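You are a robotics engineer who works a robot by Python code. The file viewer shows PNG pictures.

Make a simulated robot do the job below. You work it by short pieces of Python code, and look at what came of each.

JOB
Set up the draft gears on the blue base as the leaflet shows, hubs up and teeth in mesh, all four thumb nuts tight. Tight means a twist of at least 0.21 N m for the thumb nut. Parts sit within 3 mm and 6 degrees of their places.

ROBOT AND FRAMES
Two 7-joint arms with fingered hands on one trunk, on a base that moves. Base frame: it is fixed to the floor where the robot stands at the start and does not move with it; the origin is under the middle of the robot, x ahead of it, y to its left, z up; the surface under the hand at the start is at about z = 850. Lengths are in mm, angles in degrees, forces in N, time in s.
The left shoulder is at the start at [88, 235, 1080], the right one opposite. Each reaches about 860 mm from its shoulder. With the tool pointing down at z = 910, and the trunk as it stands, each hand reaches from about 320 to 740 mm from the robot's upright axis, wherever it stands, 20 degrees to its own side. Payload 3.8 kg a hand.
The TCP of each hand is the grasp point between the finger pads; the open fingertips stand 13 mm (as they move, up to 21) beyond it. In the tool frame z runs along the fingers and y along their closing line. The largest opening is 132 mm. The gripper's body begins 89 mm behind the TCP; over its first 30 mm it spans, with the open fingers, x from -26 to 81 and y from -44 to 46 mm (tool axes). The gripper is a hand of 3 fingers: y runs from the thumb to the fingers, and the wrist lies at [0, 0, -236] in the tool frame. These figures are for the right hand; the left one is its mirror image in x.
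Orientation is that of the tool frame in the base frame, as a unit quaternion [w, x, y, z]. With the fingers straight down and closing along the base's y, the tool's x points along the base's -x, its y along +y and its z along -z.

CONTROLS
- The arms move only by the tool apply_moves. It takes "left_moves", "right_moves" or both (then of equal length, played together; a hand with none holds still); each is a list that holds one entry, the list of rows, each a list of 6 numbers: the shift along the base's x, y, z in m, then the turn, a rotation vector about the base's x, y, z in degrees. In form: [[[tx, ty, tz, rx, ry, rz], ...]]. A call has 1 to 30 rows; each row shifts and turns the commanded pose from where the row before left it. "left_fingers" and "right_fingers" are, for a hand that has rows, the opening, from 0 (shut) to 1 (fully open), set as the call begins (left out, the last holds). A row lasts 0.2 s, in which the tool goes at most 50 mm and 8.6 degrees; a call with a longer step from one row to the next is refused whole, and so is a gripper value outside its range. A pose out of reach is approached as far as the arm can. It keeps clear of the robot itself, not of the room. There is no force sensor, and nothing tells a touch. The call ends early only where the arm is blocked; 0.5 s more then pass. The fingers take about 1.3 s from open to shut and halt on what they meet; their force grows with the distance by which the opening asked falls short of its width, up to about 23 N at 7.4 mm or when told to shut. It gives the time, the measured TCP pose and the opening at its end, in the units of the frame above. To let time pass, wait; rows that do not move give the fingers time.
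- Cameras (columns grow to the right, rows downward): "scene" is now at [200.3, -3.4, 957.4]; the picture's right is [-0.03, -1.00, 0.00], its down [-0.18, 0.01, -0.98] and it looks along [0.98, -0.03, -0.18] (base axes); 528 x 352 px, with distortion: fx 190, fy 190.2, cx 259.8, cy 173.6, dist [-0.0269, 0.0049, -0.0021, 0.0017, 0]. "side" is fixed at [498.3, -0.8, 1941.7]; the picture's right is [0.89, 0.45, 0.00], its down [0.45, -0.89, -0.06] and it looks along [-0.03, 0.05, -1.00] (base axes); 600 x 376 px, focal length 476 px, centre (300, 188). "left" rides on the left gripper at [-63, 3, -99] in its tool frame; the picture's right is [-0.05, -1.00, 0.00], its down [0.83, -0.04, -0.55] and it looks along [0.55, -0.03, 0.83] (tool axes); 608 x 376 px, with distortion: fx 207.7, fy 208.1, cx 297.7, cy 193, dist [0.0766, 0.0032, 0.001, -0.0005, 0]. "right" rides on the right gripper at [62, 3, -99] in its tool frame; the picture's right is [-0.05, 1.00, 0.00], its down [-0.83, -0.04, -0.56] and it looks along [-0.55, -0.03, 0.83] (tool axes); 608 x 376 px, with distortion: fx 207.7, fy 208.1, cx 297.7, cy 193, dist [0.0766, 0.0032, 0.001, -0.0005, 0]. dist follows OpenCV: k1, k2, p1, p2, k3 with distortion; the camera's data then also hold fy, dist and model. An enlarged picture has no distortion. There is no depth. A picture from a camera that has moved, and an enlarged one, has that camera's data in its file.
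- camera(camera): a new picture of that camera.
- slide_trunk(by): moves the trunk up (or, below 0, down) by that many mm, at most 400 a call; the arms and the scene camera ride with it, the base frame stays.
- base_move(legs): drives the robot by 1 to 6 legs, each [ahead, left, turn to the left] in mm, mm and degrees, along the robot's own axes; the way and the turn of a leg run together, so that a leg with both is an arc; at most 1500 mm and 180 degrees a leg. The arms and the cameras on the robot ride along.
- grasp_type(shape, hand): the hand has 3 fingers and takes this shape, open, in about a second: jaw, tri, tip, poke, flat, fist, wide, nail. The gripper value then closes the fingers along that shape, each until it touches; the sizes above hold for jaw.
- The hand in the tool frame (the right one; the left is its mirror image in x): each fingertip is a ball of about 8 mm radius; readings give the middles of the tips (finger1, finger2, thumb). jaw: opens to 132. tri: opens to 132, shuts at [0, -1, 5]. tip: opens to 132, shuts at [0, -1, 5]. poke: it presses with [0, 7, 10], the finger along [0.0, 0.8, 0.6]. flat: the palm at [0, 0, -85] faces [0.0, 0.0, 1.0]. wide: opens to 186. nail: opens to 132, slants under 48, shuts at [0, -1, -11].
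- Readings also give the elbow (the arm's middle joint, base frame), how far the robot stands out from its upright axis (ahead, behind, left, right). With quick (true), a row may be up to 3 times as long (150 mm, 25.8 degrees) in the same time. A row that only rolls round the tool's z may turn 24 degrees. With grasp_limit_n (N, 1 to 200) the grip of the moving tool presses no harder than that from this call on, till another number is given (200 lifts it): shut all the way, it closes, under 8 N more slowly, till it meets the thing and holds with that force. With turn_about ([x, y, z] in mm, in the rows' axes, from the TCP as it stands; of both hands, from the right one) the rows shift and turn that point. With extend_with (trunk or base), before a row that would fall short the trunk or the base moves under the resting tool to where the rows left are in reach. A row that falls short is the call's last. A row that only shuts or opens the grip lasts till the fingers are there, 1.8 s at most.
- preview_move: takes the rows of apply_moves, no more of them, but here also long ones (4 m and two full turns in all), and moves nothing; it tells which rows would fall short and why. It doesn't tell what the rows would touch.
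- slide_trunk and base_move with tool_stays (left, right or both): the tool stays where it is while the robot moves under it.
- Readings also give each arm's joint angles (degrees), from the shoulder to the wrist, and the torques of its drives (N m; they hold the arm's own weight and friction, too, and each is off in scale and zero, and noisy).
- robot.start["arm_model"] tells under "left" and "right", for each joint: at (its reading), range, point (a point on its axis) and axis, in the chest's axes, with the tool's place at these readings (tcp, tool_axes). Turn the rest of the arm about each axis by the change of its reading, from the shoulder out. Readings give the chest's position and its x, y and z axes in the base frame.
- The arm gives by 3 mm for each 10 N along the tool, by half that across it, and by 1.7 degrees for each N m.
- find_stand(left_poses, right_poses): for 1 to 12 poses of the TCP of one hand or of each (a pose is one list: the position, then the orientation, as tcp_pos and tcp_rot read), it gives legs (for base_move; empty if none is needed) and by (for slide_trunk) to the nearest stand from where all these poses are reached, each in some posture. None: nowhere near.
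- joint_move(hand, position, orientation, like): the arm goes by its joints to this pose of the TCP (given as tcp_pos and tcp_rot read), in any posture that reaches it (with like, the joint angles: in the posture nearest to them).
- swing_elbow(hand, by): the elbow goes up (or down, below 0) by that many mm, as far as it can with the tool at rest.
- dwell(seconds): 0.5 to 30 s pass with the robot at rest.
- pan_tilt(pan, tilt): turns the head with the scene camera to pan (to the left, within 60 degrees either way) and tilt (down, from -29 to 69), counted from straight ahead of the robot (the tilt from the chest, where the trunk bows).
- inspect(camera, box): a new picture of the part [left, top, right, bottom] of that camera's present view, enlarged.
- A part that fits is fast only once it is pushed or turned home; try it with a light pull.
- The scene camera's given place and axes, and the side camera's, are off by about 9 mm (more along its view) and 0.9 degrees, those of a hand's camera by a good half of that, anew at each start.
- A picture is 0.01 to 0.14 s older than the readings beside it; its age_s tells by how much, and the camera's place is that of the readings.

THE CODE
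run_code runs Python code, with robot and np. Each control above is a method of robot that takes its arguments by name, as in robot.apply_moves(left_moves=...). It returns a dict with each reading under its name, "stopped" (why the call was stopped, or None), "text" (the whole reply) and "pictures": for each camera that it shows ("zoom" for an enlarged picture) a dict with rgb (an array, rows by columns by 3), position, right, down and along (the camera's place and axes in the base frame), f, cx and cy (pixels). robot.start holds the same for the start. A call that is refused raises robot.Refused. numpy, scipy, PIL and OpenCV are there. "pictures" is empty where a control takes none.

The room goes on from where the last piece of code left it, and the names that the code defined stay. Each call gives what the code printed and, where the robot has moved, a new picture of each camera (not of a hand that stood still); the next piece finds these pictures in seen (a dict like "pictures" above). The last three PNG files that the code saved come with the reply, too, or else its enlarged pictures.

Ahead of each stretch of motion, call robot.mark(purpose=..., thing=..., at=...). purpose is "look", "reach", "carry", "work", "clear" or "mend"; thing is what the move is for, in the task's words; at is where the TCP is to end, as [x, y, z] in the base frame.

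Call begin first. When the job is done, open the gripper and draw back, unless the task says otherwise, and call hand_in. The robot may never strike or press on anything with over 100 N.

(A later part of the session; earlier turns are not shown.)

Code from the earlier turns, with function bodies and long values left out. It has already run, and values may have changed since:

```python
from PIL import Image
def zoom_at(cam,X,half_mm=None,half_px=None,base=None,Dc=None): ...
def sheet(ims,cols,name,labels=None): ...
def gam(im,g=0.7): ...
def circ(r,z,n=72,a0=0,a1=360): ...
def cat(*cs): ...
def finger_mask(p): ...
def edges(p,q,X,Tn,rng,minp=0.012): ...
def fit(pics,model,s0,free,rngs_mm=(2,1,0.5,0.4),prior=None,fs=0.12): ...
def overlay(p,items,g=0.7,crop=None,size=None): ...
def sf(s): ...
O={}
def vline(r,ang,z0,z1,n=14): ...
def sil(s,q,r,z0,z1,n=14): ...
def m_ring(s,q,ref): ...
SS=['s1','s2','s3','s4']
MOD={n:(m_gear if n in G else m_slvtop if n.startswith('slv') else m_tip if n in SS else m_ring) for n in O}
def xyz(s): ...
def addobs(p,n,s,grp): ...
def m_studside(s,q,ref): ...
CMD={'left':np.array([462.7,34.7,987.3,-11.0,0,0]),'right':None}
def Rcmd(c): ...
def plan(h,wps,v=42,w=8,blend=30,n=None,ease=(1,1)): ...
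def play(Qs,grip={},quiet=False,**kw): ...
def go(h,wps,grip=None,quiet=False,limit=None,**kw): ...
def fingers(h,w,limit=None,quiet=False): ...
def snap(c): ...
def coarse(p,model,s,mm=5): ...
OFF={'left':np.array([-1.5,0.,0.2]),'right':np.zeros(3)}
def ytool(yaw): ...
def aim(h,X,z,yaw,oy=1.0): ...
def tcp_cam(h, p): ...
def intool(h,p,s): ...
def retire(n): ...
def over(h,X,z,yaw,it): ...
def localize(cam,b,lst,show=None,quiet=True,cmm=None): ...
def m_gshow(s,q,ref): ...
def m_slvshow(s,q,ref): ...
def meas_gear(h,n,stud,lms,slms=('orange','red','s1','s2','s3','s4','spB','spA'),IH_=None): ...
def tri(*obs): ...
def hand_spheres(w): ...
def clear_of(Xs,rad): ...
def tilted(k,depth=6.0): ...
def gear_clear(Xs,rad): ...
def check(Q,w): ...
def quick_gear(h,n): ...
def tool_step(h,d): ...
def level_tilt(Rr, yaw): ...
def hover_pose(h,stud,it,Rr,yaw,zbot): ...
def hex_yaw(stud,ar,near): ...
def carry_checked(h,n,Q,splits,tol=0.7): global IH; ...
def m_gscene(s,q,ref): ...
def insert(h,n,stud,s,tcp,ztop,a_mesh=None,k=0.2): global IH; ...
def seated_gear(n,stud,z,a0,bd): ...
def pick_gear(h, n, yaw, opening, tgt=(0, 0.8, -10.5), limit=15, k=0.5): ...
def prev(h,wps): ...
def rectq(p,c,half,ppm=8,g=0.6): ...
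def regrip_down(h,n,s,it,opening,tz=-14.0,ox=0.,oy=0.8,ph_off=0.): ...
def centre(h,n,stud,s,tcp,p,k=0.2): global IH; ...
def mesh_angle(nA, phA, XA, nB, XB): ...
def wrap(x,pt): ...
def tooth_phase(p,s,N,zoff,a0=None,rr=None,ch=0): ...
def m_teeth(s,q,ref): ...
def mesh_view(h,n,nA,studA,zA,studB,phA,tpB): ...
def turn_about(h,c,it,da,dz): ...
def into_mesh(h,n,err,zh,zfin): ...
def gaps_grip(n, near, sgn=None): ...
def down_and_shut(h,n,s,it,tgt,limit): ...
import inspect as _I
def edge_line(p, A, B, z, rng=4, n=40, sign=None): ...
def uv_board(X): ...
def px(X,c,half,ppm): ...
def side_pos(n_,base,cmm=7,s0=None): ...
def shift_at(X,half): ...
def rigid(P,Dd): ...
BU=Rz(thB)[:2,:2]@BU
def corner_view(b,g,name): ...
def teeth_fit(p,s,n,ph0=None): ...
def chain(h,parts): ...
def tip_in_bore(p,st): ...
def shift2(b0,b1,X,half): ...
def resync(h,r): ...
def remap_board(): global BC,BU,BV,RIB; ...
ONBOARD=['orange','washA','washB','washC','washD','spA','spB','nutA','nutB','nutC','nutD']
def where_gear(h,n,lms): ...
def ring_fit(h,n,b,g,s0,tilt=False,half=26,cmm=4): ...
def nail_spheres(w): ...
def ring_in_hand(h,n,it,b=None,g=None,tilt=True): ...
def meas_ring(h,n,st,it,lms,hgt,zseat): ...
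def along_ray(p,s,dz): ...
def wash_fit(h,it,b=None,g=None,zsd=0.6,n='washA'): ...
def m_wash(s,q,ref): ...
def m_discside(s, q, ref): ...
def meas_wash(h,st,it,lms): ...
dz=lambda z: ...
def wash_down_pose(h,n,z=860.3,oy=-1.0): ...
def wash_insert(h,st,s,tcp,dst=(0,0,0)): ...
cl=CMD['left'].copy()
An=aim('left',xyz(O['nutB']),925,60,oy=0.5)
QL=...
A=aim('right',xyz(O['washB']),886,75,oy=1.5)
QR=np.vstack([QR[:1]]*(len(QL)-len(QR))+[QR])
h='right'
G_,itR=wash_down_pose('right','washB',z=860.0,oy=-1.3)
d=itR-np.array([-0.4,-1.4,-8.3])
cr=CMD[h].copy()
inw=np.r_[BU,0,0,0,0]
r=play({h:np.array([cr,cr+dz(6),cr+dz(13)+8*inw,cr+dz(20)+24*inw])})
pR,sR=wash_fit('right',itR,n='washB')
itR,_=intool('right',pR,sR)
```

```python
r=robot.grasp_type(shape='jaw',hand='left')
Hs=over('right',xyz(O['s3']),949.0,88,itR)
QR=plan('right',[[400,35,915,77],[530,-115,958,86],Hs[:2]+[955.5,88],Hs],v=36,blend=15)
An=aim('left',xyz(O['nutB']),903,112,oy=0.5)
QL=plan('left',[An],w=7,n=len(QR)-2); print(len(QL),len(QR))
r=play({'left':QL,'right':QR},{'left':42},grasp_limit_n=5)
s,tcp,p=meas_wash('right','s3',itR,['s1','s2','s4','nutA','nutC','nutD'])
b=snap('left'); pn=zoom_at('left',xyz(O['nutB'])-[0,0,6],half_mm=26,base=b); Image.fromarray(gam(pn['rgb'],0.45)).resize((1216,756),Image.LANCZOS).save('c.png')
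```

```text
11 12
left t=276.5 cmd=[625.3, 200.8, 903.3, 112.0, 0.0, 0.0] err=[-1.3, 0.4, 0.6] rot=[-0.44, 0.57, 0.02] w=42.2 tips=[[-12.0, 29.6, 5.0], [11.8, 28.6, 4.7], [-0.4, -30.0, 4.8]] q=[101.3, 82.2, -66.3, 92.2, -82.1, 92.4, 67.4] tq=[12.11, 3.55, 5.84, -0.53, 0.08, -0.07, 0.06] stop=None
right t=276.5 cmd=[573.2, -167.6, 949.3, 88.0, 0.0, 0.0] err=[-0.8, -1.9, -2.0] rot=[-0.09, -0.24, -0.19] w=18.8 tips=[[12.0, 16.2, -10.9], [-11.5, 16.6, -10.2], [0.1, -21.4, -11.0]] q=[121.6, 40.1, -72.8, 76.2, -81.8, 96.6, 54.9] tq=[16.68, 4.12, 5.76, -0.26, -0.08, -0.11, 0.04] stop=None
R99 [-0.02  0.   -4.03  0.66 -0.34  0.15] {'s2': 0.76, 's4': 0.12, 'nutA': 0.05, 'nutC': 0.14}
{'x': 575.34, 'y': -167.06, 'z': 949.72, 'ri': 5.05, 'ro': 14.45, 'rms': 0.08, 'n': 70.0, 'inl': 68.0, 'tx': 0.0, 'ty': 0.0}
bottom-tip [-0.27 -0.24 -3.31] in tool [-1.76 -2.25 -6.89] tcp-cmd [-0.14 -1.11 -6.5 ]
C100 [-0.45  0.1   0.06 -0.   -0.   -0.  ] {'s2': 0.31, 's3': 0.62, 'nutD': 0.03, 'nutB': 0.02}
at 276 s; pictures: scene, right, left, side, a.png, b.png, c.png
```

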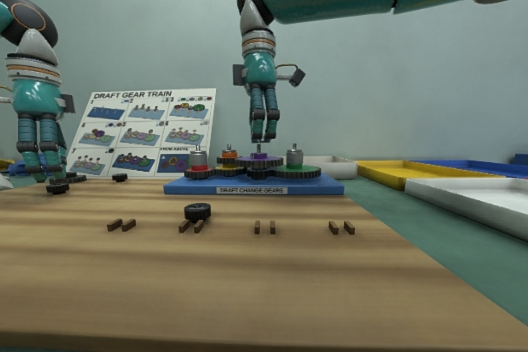

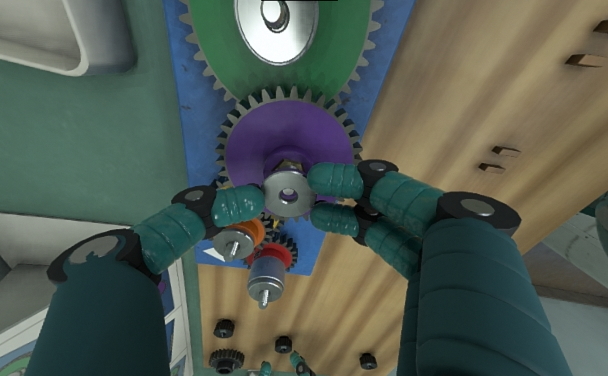

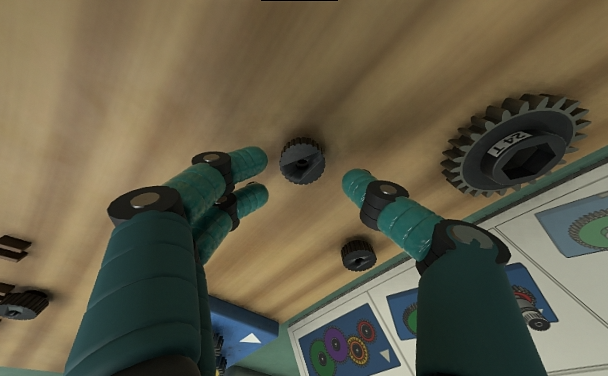

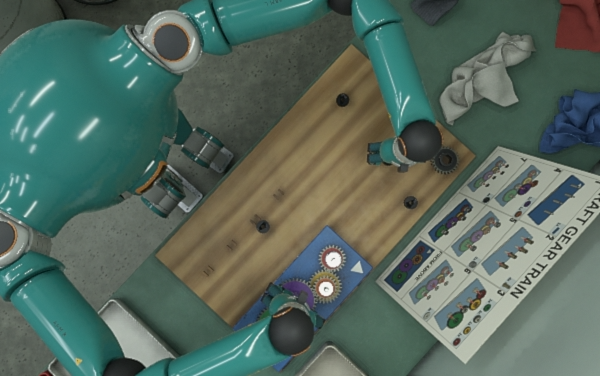

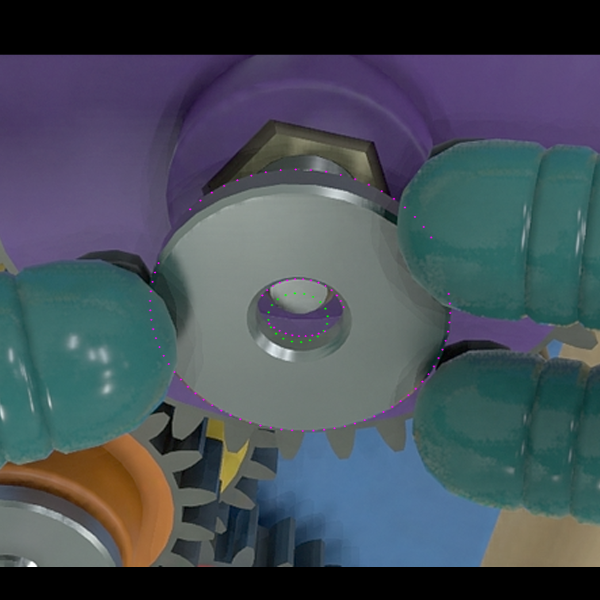

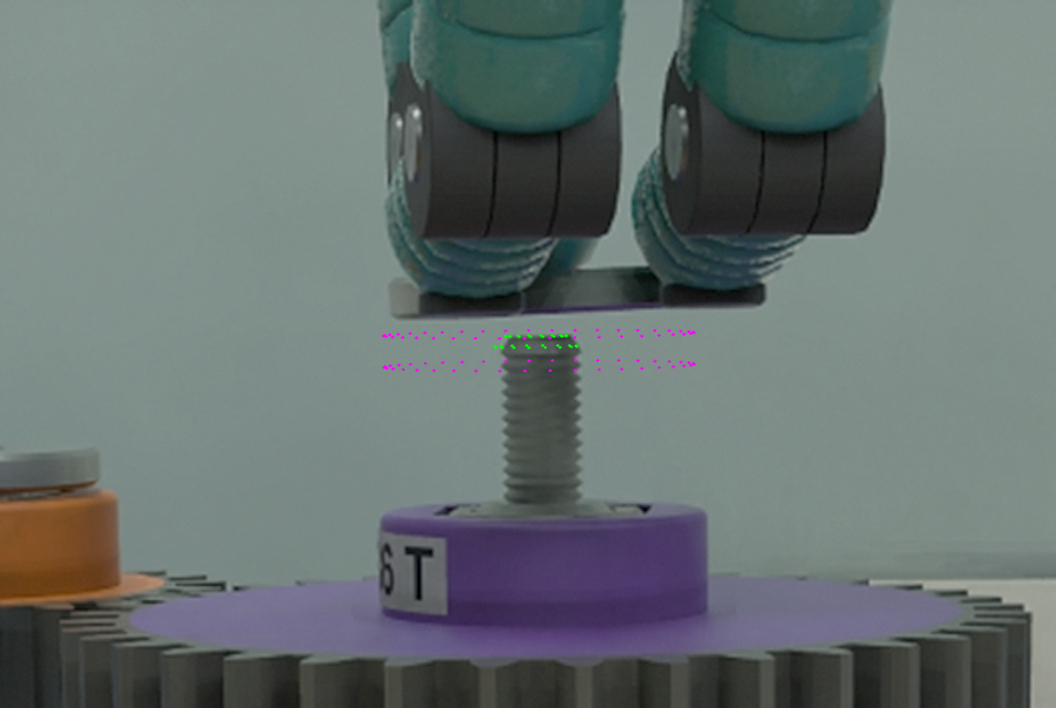

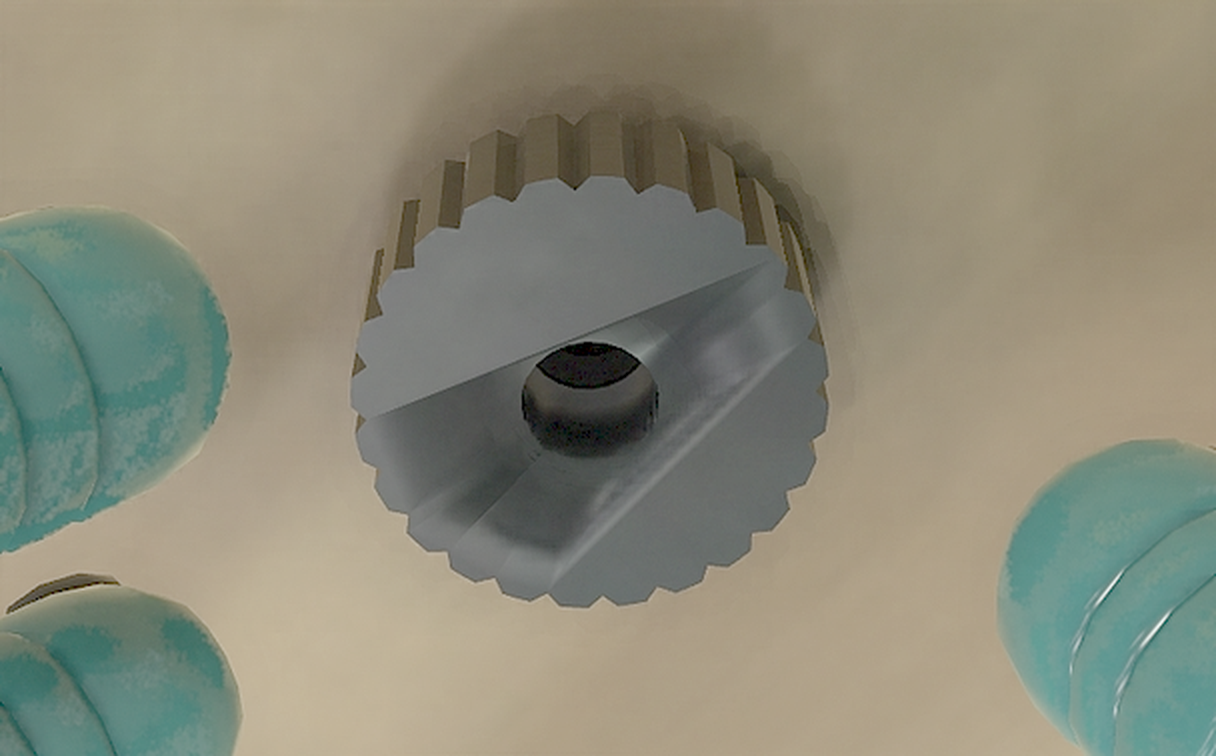

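```python
c=CMD[h].copy(); o=np.array([0.1,0.35,0,0,0,0]); D_=18.3
robot.mark(purpose='carry',thing='washer onto the third stud',at=[float(c[0]),float(c[1]),931.])
r=play({h:np.array([c,c+o+dz(-1.0),c+o+dz(-4),c+o+dz(-9),c+o+dz(-D_+3),c+o+dz(-D_)])})
b=snap(h); pz=zoom_at(h,xyz(O['s3'])-[0,0,12],half_mm=30,base=b); Image.fromarray(gam(pz['rgb'],0.6)).save('a.png')
bs=snap('scene'); ps=zoom_at('scene',[O['s3']['x'],O['s3']['y'],940],half_px=18,base=bs); Image.fromarray(gam(ps['rgb'],0.6)).resize((1056,704),Image.LANCZOS).save('b.png')
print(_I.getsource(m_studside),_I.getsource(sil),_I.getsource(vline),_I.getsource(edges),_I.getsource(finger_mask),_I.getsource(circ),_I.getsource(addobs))
```

```text
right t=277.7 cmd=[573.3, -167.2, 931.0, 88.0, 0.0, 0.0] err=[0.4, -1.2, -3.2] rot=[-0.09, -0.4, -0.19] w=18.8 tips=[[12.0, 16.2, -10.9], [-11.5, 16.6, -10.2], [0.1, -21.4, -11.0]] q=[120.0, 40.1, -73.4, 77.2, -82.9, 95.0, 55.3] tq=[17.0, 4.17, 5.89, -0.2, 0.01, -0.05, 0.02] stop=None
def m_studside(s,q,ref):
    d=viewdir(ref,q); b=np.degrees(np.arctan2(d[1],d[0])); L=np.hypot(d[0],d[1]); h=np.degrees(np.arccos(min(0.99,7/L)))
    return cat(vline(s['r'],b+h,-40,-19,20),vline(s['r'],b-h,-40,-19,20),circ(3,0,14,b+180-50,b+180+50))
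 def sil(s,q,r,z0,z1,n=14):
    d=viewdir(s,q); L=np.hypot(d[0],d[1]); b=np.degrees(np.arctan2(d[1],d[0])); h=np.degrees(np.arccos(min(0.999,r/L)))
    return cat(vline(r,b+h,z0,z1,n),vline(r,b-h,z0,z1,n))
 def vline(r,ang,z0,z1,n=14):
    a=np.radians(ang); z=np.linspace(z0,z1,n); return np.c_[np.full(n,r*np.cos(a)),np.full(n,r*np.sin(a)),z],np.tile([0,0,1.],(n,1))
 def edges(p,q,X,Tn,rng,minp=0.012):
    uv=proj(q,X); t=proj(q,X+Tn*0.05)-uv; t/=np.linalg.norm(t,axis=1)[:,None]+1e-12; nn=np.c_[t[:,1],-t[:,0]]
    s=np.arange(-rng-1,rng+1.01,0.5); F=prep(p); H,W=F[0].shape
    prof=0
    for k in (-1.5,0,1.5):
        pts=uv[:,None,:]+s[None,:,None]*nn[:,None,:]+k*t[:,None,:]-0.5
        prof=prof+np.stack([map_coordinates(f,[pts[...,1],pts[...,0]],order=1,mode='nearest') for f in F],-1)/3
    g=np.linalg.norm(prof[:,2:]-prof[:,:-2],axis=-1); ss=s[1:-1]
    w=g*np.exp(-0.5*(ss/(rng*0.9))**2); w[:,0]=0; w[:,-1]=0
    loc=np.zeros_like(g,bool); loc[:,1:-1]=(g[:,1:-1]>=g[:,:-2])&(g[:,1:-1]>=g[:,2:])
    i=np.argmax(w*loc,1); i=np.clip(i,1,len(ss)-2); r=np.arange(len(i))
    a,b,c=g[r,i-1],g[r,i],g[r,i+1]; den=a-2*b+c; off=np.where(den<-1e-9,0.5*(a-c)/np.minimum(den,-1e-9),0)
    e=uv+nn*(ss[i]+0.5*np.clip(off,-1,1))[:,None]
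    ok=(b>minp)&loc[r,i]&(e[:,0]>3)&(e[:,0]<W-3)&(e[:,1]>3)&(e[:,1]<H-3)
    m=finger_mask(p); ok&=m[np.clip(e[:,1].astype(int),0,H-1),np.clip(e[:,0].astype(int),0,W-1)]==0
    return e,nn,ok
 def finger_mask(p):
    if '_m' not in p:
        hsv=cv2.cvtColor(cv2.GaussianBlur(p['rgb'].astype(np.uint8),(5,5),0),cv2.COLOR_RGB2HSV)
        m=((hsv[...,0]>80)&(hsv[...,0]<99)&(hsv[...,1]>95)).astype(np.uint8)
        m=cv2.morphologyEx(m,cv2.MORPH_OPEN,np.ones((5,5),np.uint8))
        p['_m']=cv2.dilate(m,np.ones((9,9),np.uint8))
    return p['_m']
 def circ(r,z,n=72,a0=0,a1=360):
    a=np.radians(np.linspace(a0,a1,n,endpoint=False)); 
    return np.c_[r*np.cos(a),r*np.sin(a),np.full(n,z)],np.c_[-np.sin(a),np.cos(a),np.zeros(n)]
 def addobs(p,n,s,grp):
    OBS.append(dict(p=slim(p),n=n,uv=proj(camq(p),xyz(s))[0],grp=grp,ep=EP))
at 278 s; pictures: scene, right, side, a.png, b.png
```

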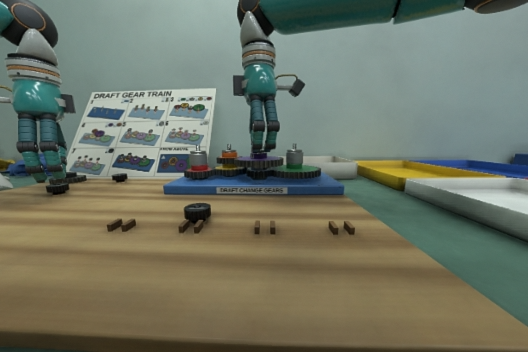

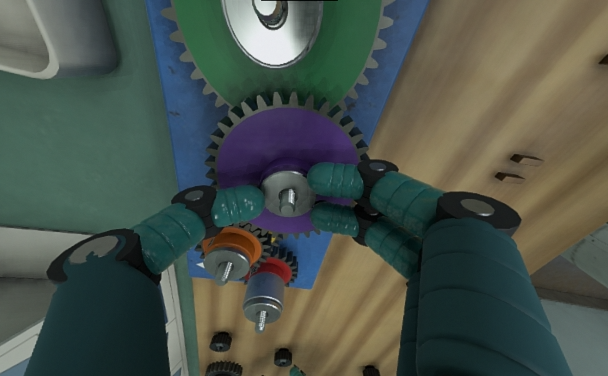

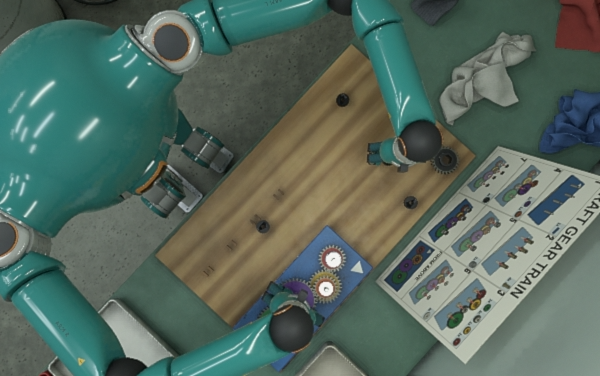

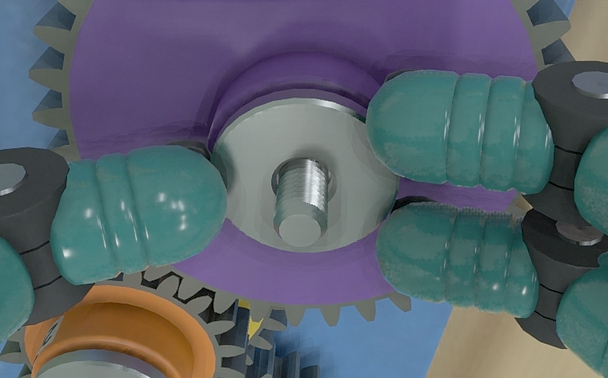

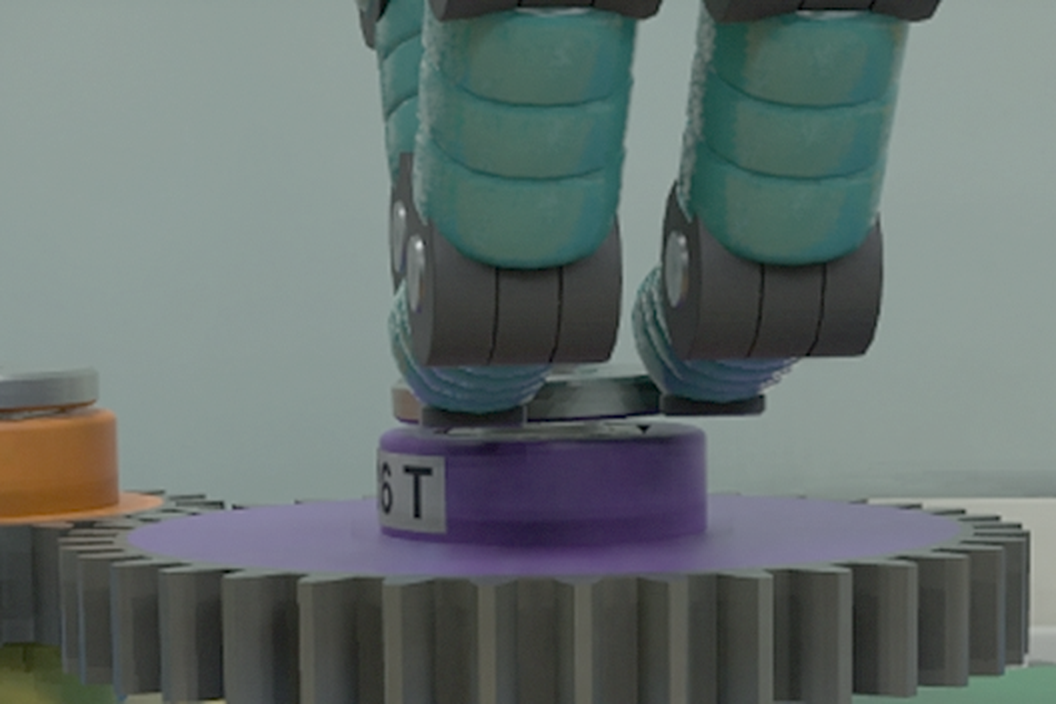

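```python
def m_nut(s,q,ref):
    Ps=[];Ts=[]
    for k in range(24):
        a=np.radians(15*k); e=np.array([np.cos(a),np.sin(a),0]); t=np.array([-np.sin(a),np.cos(a),0])
        for u in (-0.55,0.55): Ps.append(e*s['rk']+t*u); Ts.append(t)
        for sg_ in (1,-1):
            Ps.append(e*(s['rk']-s['dn'])+t*sg_*1.55); v=t*sg_*0.8-e*0.9; Ts.append(v/np.linalg.norm(v))
    return cat((np.array(Ps),np.array(Ts)),circ(s['ri'],0,30))
NUT=dict(rk=14.95,dn=0.5,ri=4.2,ro=14.9)
def nut_fit(h,X,b=None,g=None,tilt=False,a0=None,cmm=3,t0=(0.,0.)):
    b=b or snap(h); b['grp']=g; p=zoom_at(h,np.array(X)-[0,0,3],half_mm=24,base=b); p['grp']=g
    s=dict(NUT,x=X[0],y=X[1],z=X[2],tx=t0[0],ty=t0[1],a=0.)
    if cmm: s=coarse(p,m_ring,s,cmm)
    s=fit([p],m_ring,dict(s,ro=14.8),['x','y','z'],(1.0,0.6)); best=None
    for a in ((0,3,6,9,12) if a0 is None else (a0,)):
        t_=fit([p],m_nut,dict(s,a=float(a)),['x','y','z','a'],(0.5,0.3))
        if best is None or t_['inl']/(0.03+t_['rms'])>best['inl']/(0.03+best['rms']): best=t_
    s=fit([p],m_nut,best,['x','y','z','a']+(['tx','ty'] if tilt else []),(0.3,0.25)); return p,s
b=snap('left'); g=localize('left',b,['nutC','nutD']); pn,sn=nut_fit('left',xyz(O['nutB']),b,g); print(sf(sn))
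s2_=fit([pn],m_nut,dict(sn,z=881.08),['x','y','a','rk','dn','ri'],(0.3,0.25)); print(sf(s2_))
Image.fromarray(overlay(pn,[(m_nut,s2_)],g=0.5,crop=1.3,size=800)).save('a.png'); itL=intool('left',pn,sn)[0]; print(itL)
cr=CMD['right'].copy(); cl=CMD['left'].copy()
robot.mark(purpose='clear',thing='last washer',at=[float(cr[0]),float(cr[1]),958.])
r=fingers('right',41,quiet=True); assert r['right_width']>34
An=aim('right',xyz(O['nutD']),925,165,oy=-0.5)
QR=chain('right',[([[cr[0],cr[1],957,cr[3]]],dict(v=20,ease=(1,0))),([[510,-115,955,125],An],dict(v=40,w=8.5,blend=30,ease=(0,1)))])
X=0.5*(cl[:3]+Rcmd(cl)@itL)+0.5*(xyz(O['nutB'])-OFF['left']); QL=plan('left',[list(X[:2]-0.3*ytool(cl[3])[:2])+[877.3,cl[3]]],v=10)
r=play({'right':QR[:3]},quiet=True)
robot.mark(purpose='reach',thing='thumb nuts',at=[float(An[0]),float(An[1]),878.])
r=play({'right':QR[2:],'left':QL})
b=snap('left'); pn,sn=nut_fit('left',xyz(O['nutB']),b); itL=intool('left',pn,sn)[0]; print('left down',sf(sn),itL.round(2))
b=snap('right'); pz=zoom_at('right',xyz(O['nutD']),half_mm=55,base=b); Image.fromarray(rectq(pz,[O['nutD']['x'],O['nutD']['y'],872],50,ppm=6)).save('b.png')
```

```text
L101 [ 0.71 -0.3   0.07  0.01 -0.1   0.07] {'nutC': 0.01, 'nutD': 0.01}
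{'rk': 14.95, 'dn': 0.5, 'ri': 4.2, 'ro': 14.8, 'x': 624.5, 'y': 201.13, 'z': 881.36, 'tx': 0.0, 'ty': 0.0, 'a': 6.47, 'rms': 0.1, 'n': 124.0, 'inl': 124.0}
{'rk': 15.02, 'dn': 0.65, 'ri': 4.31, 'ro': 14.8, 'x': 624.57, 'y': 200.98, 'z': 881.08, 'tx': 0.0, 'ty': 0.0, 'a': 6.45, 'rms': 0.02, 'n': 120.0, 'inl': 120.0}
[-0.92149282  1.6100527  21.8766483 ]
right t=282.7 cmd=[441.6, -62.4, 925.3, 165.0, 0.0, 0.0] err=[-1.1, -2.4, 0.9] rot=[-0.08, 0.24, 0.05] w=41.0 tips=[[11.8, 29.0, -10.9], [-11.4, 29.8, -10.4], [0.3, -29.8, -12.1]] q=[121.8, 34.3, -69.5, 101.8, -80.5, 95.2, 9.1] tq=[15.24, 4.03, 6.01, -0.95, 0.1, 0.06, -0.04] stop=None
left t=282.7 cmd=[624.5, 200.9, 877.3, 112.0, 0.0, 0.0] err=[0.3, 0.6, -0.4] rot=[-0.44, 0.57, 0.02] w=41.9 tips=[[-12.0, 29.6, 5.0], [11.8, 28.6, 4.7], [-0.4, -30.0, 4.8]] q=[102.2, 82.9, -70.6, 93.4, -81.9, 88.4, 67.6] tq=[11.25, 3.42, 5.6, -0.68, 0.06, -0.05, 0.06] stop=None
left down {'rk': 14.95, 'dn': 0.5, 'ri': 4.2, 'ro': 14.8, 'x': 624.45, 'y': 201.54, 'z': 881.49, 'tx': 0.0, 'ty': 0.0, 'a': 6.39, 'rms': 0.08, 'n': 120.0, 'inl': 119.0} [-0.14  1.38 -4.86]
at 283 s; pictures: scene, right, left, side, a.png, b.png
```

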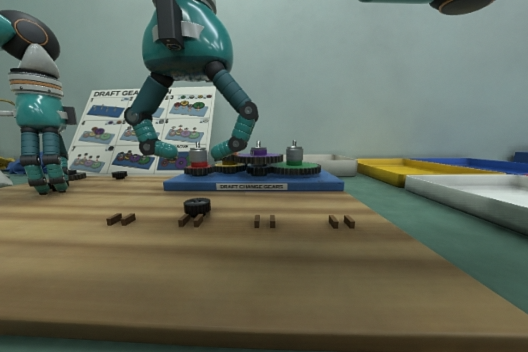

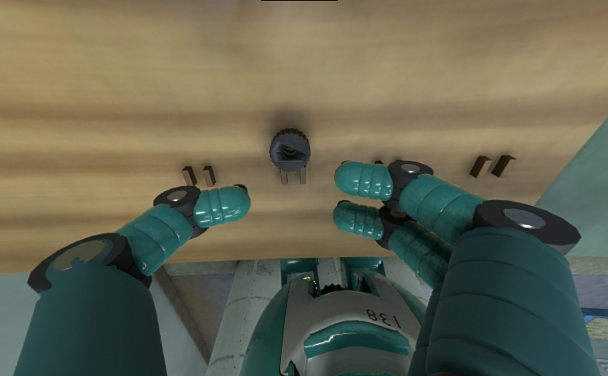

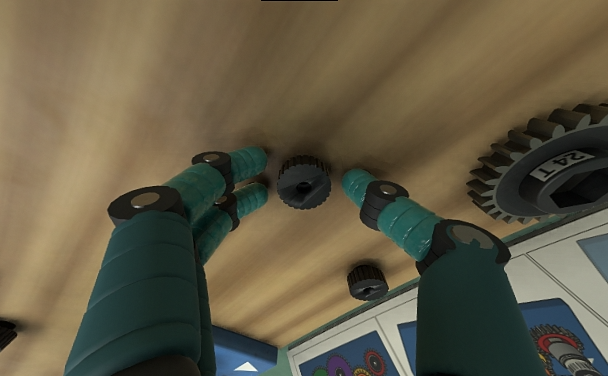

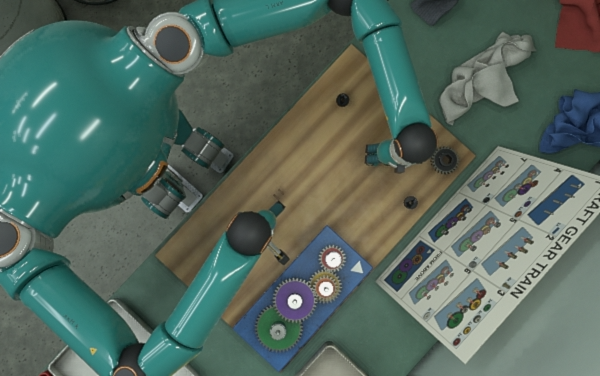

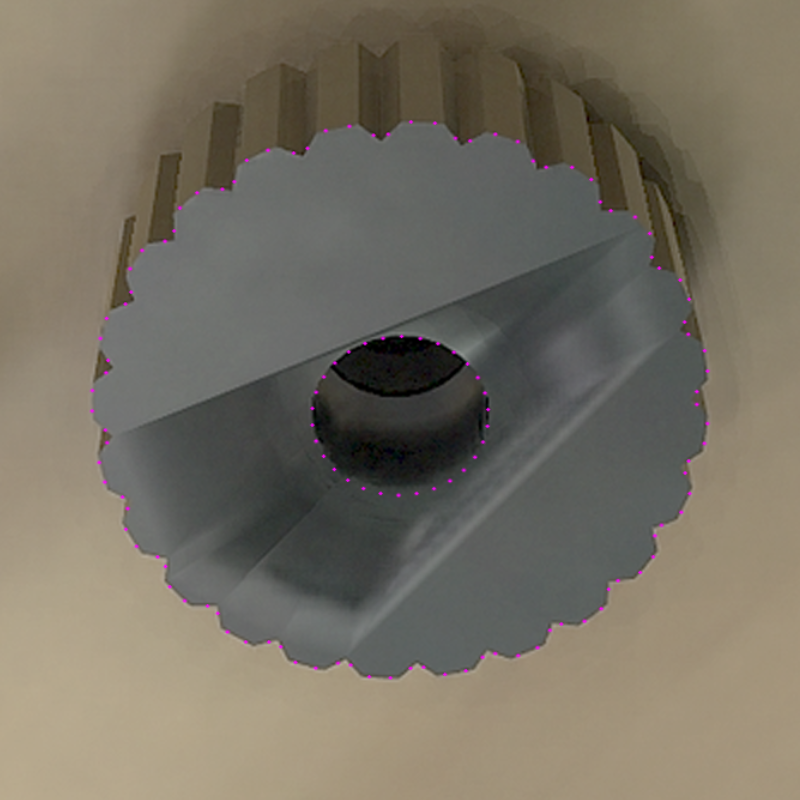

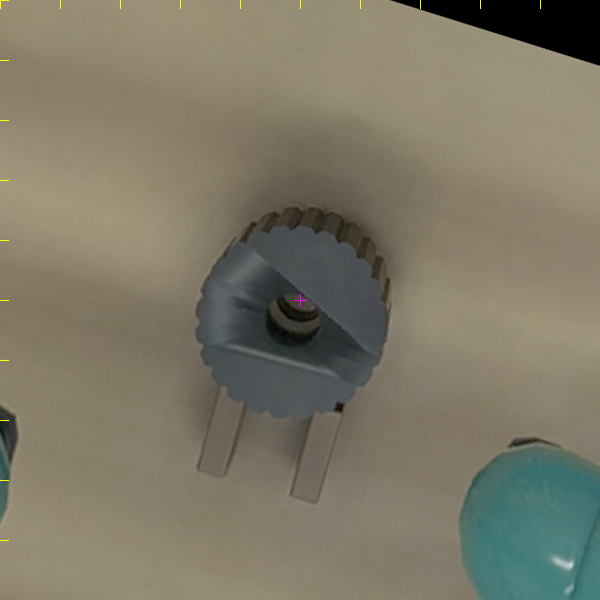

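```python
NUT.update(rk=15.02,dn=0.65,ri=4.31)
b=snap('right'); pn,sn=nut_fit('right',xyz(O['nutD']),b); itR=intool('right',pn,sn)[0]; print(sf(sn),itR.round(2),xyz(O['nutD']).round(2))
r=robot.grasp_type(shape='jaw',hand='right')
cr=CMD['right'].copy(); cl=CMD['left'].copy()
X=0.3*(cr[:3]+Rcmd(cr)@itR)+0.7*(xyz(O['nutD'])-OFF['right']); G_=list(X[:2]+0.5*ytool(187)[:2])
QR=plan('right',[G_+[900,185],G_+[878.0,187]],v=9,w=7,blend=6); print(len(QR))
r=play({'right':QR,'left':np.array([cl,cl])},{'right':42,'left':0},grasp_limit_n=12)
b=snap('right'); pn,sn=nut_fit('right',xyz(O['nutD']),b); itR=intool('right',pn,sn)[0]; print('right down',sf(sn),itR.round(2))
Image.fromarray(overlay(pn,[(m_nut,sn)],g=0.5,crop=2.2,size=600)).save('a.png')
b=snap('left'); pn,sn=nut_fit('left',xyz(O['nutB']),b,tilt=True); itL=intool('left',pn,sn)[0]; print('left shut',sf(sn),itL.round(2))
Image.fromarray(overlay(pn,[(m_nut,sn)],g=0.5,crop=2.2,size=600)).save('b.png')
```

```text
{'rk': 15.02, 'dn': 0.65, 'ri': 4.31, 'ro': 14.8, 'x': 442.5, 'y': -62.43, 'z': 882.27, 'tx': 0.0, 'ty': 0.0, 'a': 7.23, 'rms': 0.03, 'n': 123.0, 'inl': 120.0} [ 0.81 -2.75 43.97] [442.06 -62.18 881.09]
8
right t=285.6 cmd=[442.2, -61.8, 878.0, 187.0, 0.0, 0.0] err=[0.2, -1.0, 0.2] rot=[0.09, 0.35, -0.0] w=45.1 tips=[[12.7, 27.8, 5.0], [-12.2, 27.3, 5.3], [0.2, -33.9, 3.6]] q=[116.8, 33.0, -71.6, 102.8, -86.1, 92.5, -12.4] tq=[14.92, 4.15, 6.3, 0.1, 0.03, -0.07, 0.03] stop=None
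left t=285.6 cmd=[624.5, 200.9, 877.3, 112.0, 0.0, 0.0] err=[0.3, 0.5, -0.5] rot=[-0.44, 0.57, -0.08] w=22.4 tips=[[-11.6, 19.5, 4.6], [11.3, 18.6, 4.6], [0.4, -19.8, 3.9]] q=[102.2, 82.9, -70.6, 93.4, -82.0, 88.4, 67.6] tq=[12.05, 3.9, 6.06, -0.52, 0.06, -0.12, 0.12] stop=None
right down {'rk': 15.02, 'dn': 0.65, 'ri': 4.31, 'ro': 14.8, 'x': 441.5, 'y': -61.71, 'z': 882.02, 'tx': 0.0, 'ty': 0.0, 'a': 7.18, 'rms': 0.03, 'n': 118.0, 'inl': 118.0} [-0.37 -0.62 -3.66]
left shut {'rk': 15.02, 'dn': 0.65, 'ri': 4.31, 'ro': 14.8, 'x': 622.95, 'y': 200.82, 'z': 881.55, 'tx': 0.82, 'ty': -1.0, 'a': 8.56, 'rms': 0.02, 'n': 98.0, 'inl': 98.0} [-0.1   2.98 -4.91]
at 286 s; pictures: scene, right, left, side, a.png, b.png
```

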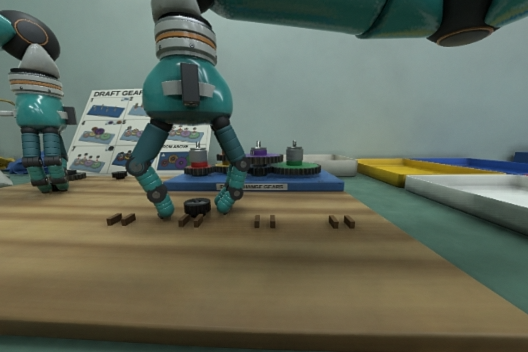

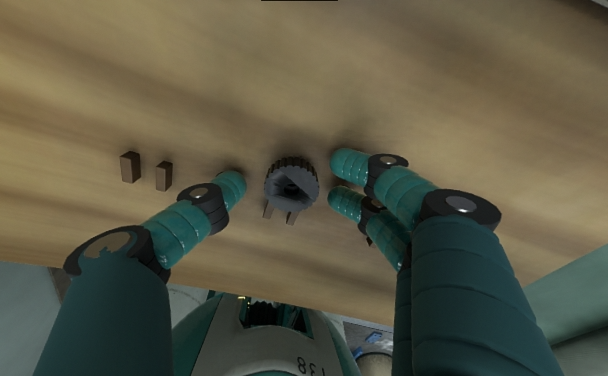

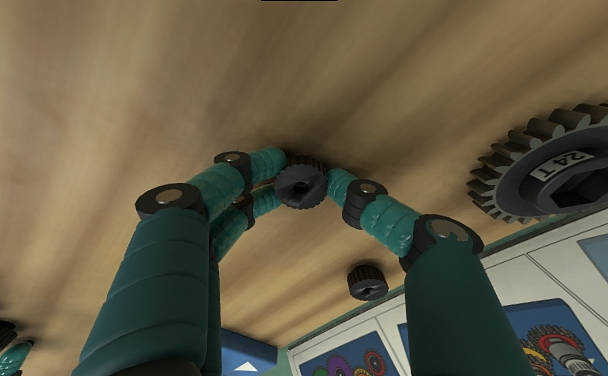

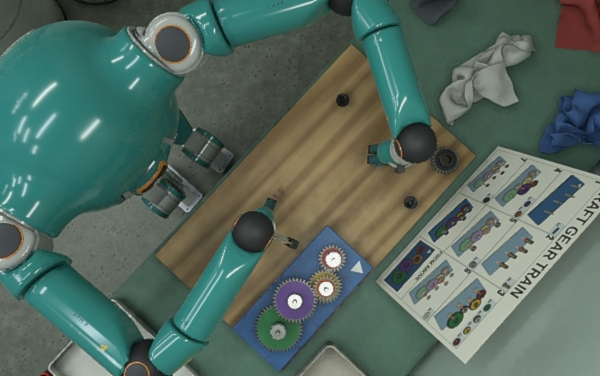

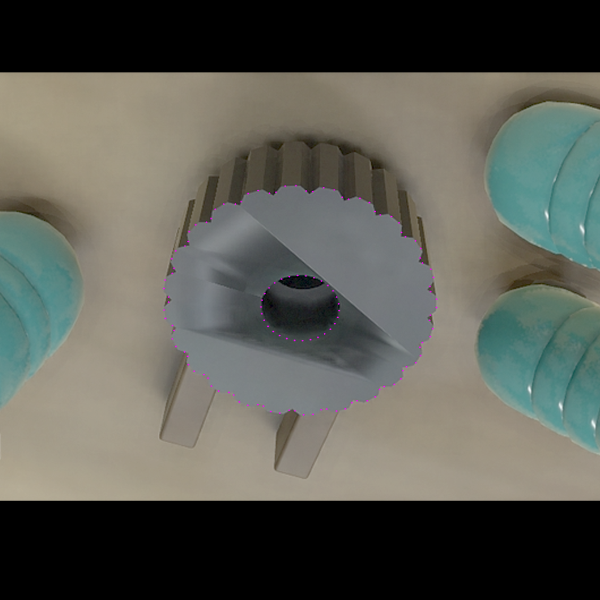

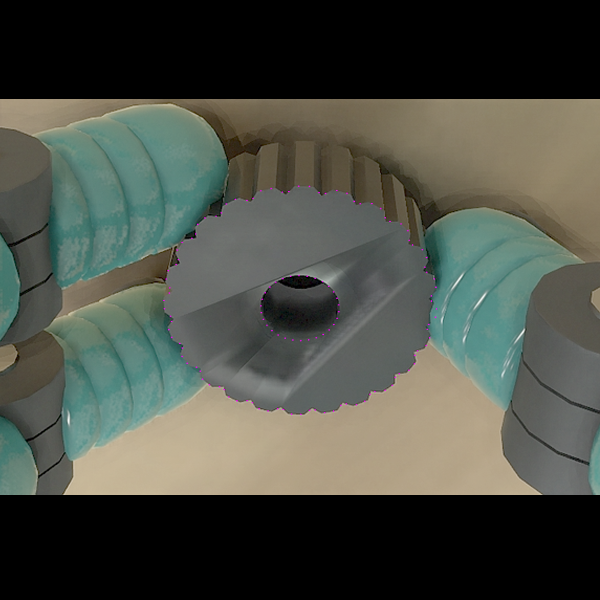

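```python
cr=CMD['right'].copy(); cl=CMD['left'].copy(); dn=tool_step('right',itR-np.array([0,1.6,-4.6]))
r=play({'right':np.array([cr,dn,dn])},{'right':0},grasp_limit_n=12)
if r['right_width']>26: r=fingers('right',0)
retire('nutD'); ONBOARD.remove('nutD'); retire('nutB'); ONBOARD.remove('nutB')
robot.mark(purpose='carry',thing='thumb nut',at=[573.,-239.,962.])
r=play({'right':np.array([dn,dn+dz(6),dn+dz(20)]),'left':np.array([cl,cl+dz(6),cl+dz(20)])})
def nut_in_hand(h,it,b=None,g=None):
    b=b or snap(h); b['grp']=g; t,Rt=tcp_cam(h,b); p,s=nut_fit(h,t+Rt@it,b,g,tilt=True,t0=tuple(CMD[h][4:6])); it2,Rr=intool(h,p,s); return p,s,it2,Rr
NH={}
for h_,it_,nm_ in (('right',np.array([0,2,-4.6]),'a.png'),('left',itL,'b.png')):
    p,s,it,Rr=nut_in_hand(h_,it_); NH[h_]=(it,Rr); print(h_,sf(s),it.round(2),'axis in tool',np.degrees(Rr[:2,2]).round(2))
    Image.fromarray(overlay(p,[(m_nut,s)],g=0.5,crop=2.2,size=500)).save(nm_)
```

```text
right t=286.5 cmd=[441.6, -59.6, 877.1, 187.0, 0.0, 0.0] err=[0.9, -0.8, -0.1] rot=[0.1, 0.24, -0.12] w=21.3 tips=[[11.7, 19.3, 5.4], [-11.8, 19.2, 5.8], [0.2, -20.7, 4.1]] q=[116.8, 32.6, -71.7, 102.7, -86.2, 92.4, -12.2] tq=[14.98, 3.58, 6.3, -0.02, 0.11, -0.12, -0.01] stop=None
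right t=287.5 cmd=[441.6, -59.6, 897.1, 187.0, 0.0, 0.0] err=[0.2, -1.0, -1.7] rot=[0.09, 0.35, -0.0] w=22.0 tips=[[11.1, 17.1, 5.3], [-11.5, 17.5, 5.3], [0.0, -19.9, 4.5]] q=[118.5, 32.9, -70.3, 102.2, -84.2, 93.9, -12.3] tq=[15.59, 4.32, 6.7, -0.44, 0.08, 0.04, 0.07] stop=None
left t=287.5 cmd=[624.5, 200.9, 897.3, 112.0, 0.0, 0.0] err=[0.1, 1.2, -1.0] rot=[-0.44, 0.57, 0.02] w=22.3 tips=[[-11.6, 19.5, 4.6], [11.3, 18.6, 4.6], [0.4, -19.8, 3.9]] q=[103.9, 83.1, -69.6, 92.8, -81.1, 91.0, 67.5] tq=[11.68, 3.34, 6.12, -0.58, 0.08, -0.03, 0.16] stop=None
right {'rk': 15.02, 'dn': 0.65, 'ri': 4.31, 'ro': 14.8, 'x': 443.45, 'y': -60.46, 'z': 901.23, 'tx': 1.02, 'ty': 0.08, 'a': 4.84, 'rms': 0.02, 'n': 84.0, 'inl': 82.0} [-0.04  0.58 -5.  ] axis in tool [-0.24  0.8 ]
left {'rk': 15.02, 'dn': 0.65, 'ri': 4.31, 'ro': 14.8, 'x': 621.87, 'y': 200.75, 'z': 901.5, 'tx': 0.91, 'ty': -0.9, 'a': 8.55, 'rms': 0.02, 'n': 93.0, 'inl': 93.0} [-0.06  2.97 -4.85] axis in tool [0.45 1.72]
at 288 s; pictures: scene, right, left, side, a.png, b.png
```

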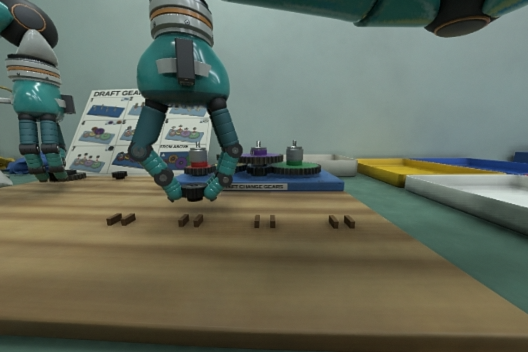

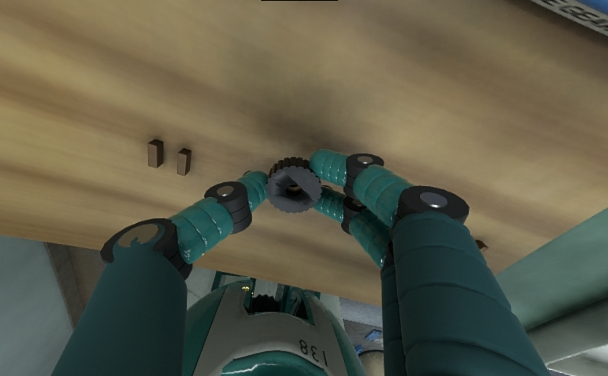

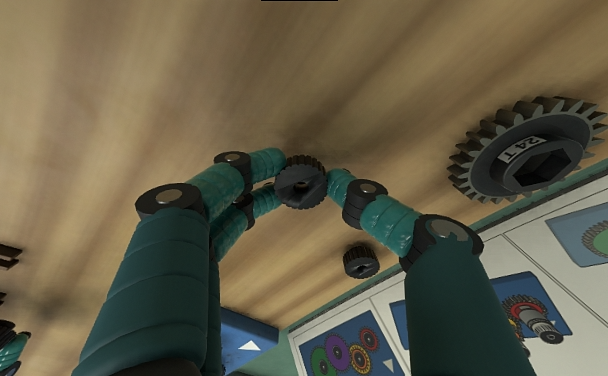

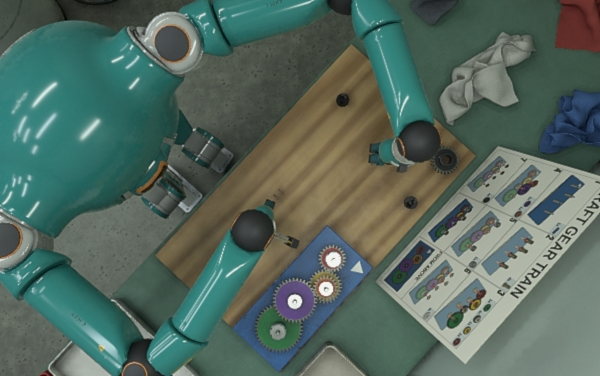

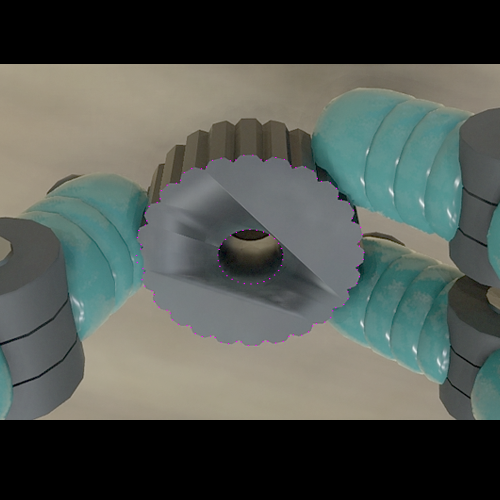

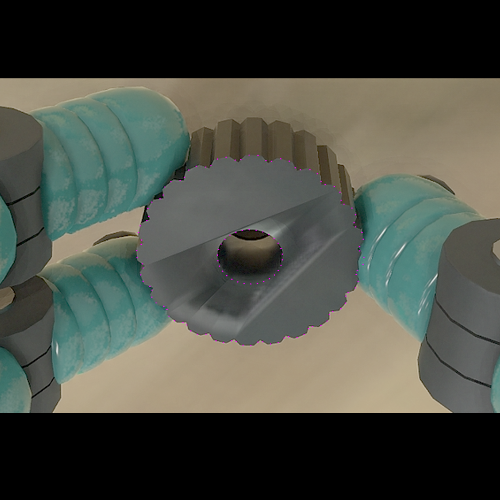

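```python
bd=snap('side'); ims=[]
m_tip2=lambda s,q,ref: circ(3.0,0,40)
m_disc=lambda s,q,ref: circ(s['rd'],0,90)
TIP={}
for st_ in SS:
    acc=[]
    for k in range(2):
        p_=zoom_at('side',xyz(O[st_]),half_mm=20,base=bd); p_['grp']='side'; s_=fit([p_],m_tip2,dict(O[st_]),['x','y'],(0.7,0.5,0.4)); acc.append(xyz(s_))
    TIP[st_]=np.mean(acc,0); print(st_,(TIP[st_]-xyz(O[st_])).round(2),round(s_['rms'],2),s_['inl']); ims.append(overlay(p_,[(m_tip2,s_)],g=1.0,crop=4,size=220))
for nm_,n_,st_,z in (('dR','red','s1',900.2),('dY','yellow','s2',900.2),('dO','orange','s2',922.2),('dP','purple','s3',922.2),('dG','green','s4',900.2)):
    s0=dict(x=O[st_]['x'],y=O[st_]['y'],z=z,rd=O[n_]['rd']); p_=zoom_at('side',xyz(s0),half_mm=s0['rd']+10,base=bd); p_['grp']='side'
    s_=fit([p_],m_disc,s0,['x','y'],(0.8,0.5,0.3)); O[nm_]=s_; MOD[nm_]=m_disc; print(nm_,(xyz(s_)-xyz(s0)).round(2),round(s_['rms'],2),s_['inl'],s_['n']); ims.append(overlay(p_,[(m_disc,s_)],crop=1.3,size=220))
sheet(ims,5,'a.png')
pz=zoom_at('side',[600,-140,900],half_mm=150,base=bd); pz['grp']='side'; Image.fromarray(rectq(pz,[600,-150,910],150,ppm=3,g=0.8)).save('b.png')
print(prev('right',[[480,-130,950,225],[573,-239,968,300],[573,-239,963,300]]))
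```

```text
s1 [ 0.1  -0.44  0.  ] 0.03 40
s2 [ 0.18 -0.46  0.  ] 0.04 40
s3 [ 0.36 -0.48  0.  ] 0.05 40
s4 [ 0.59 -0.48  0.  ] 0.08 40
dR [ 0.51 -0.82  0.  ] 0.08 90 90
dY [ 0.01 -0.74  0.  ] 0.07 70 81
dO [ 0.11 -0.65  0.  ] 0.07 90 90
dP [ 0.53 -0.78  0.  ] 0.1 90 90
dG [ 0.46 -0.39  0.  ] 0.13 71 72
every row is in reach
at 288 s; pictures: scene, side, a.png, b.png
```

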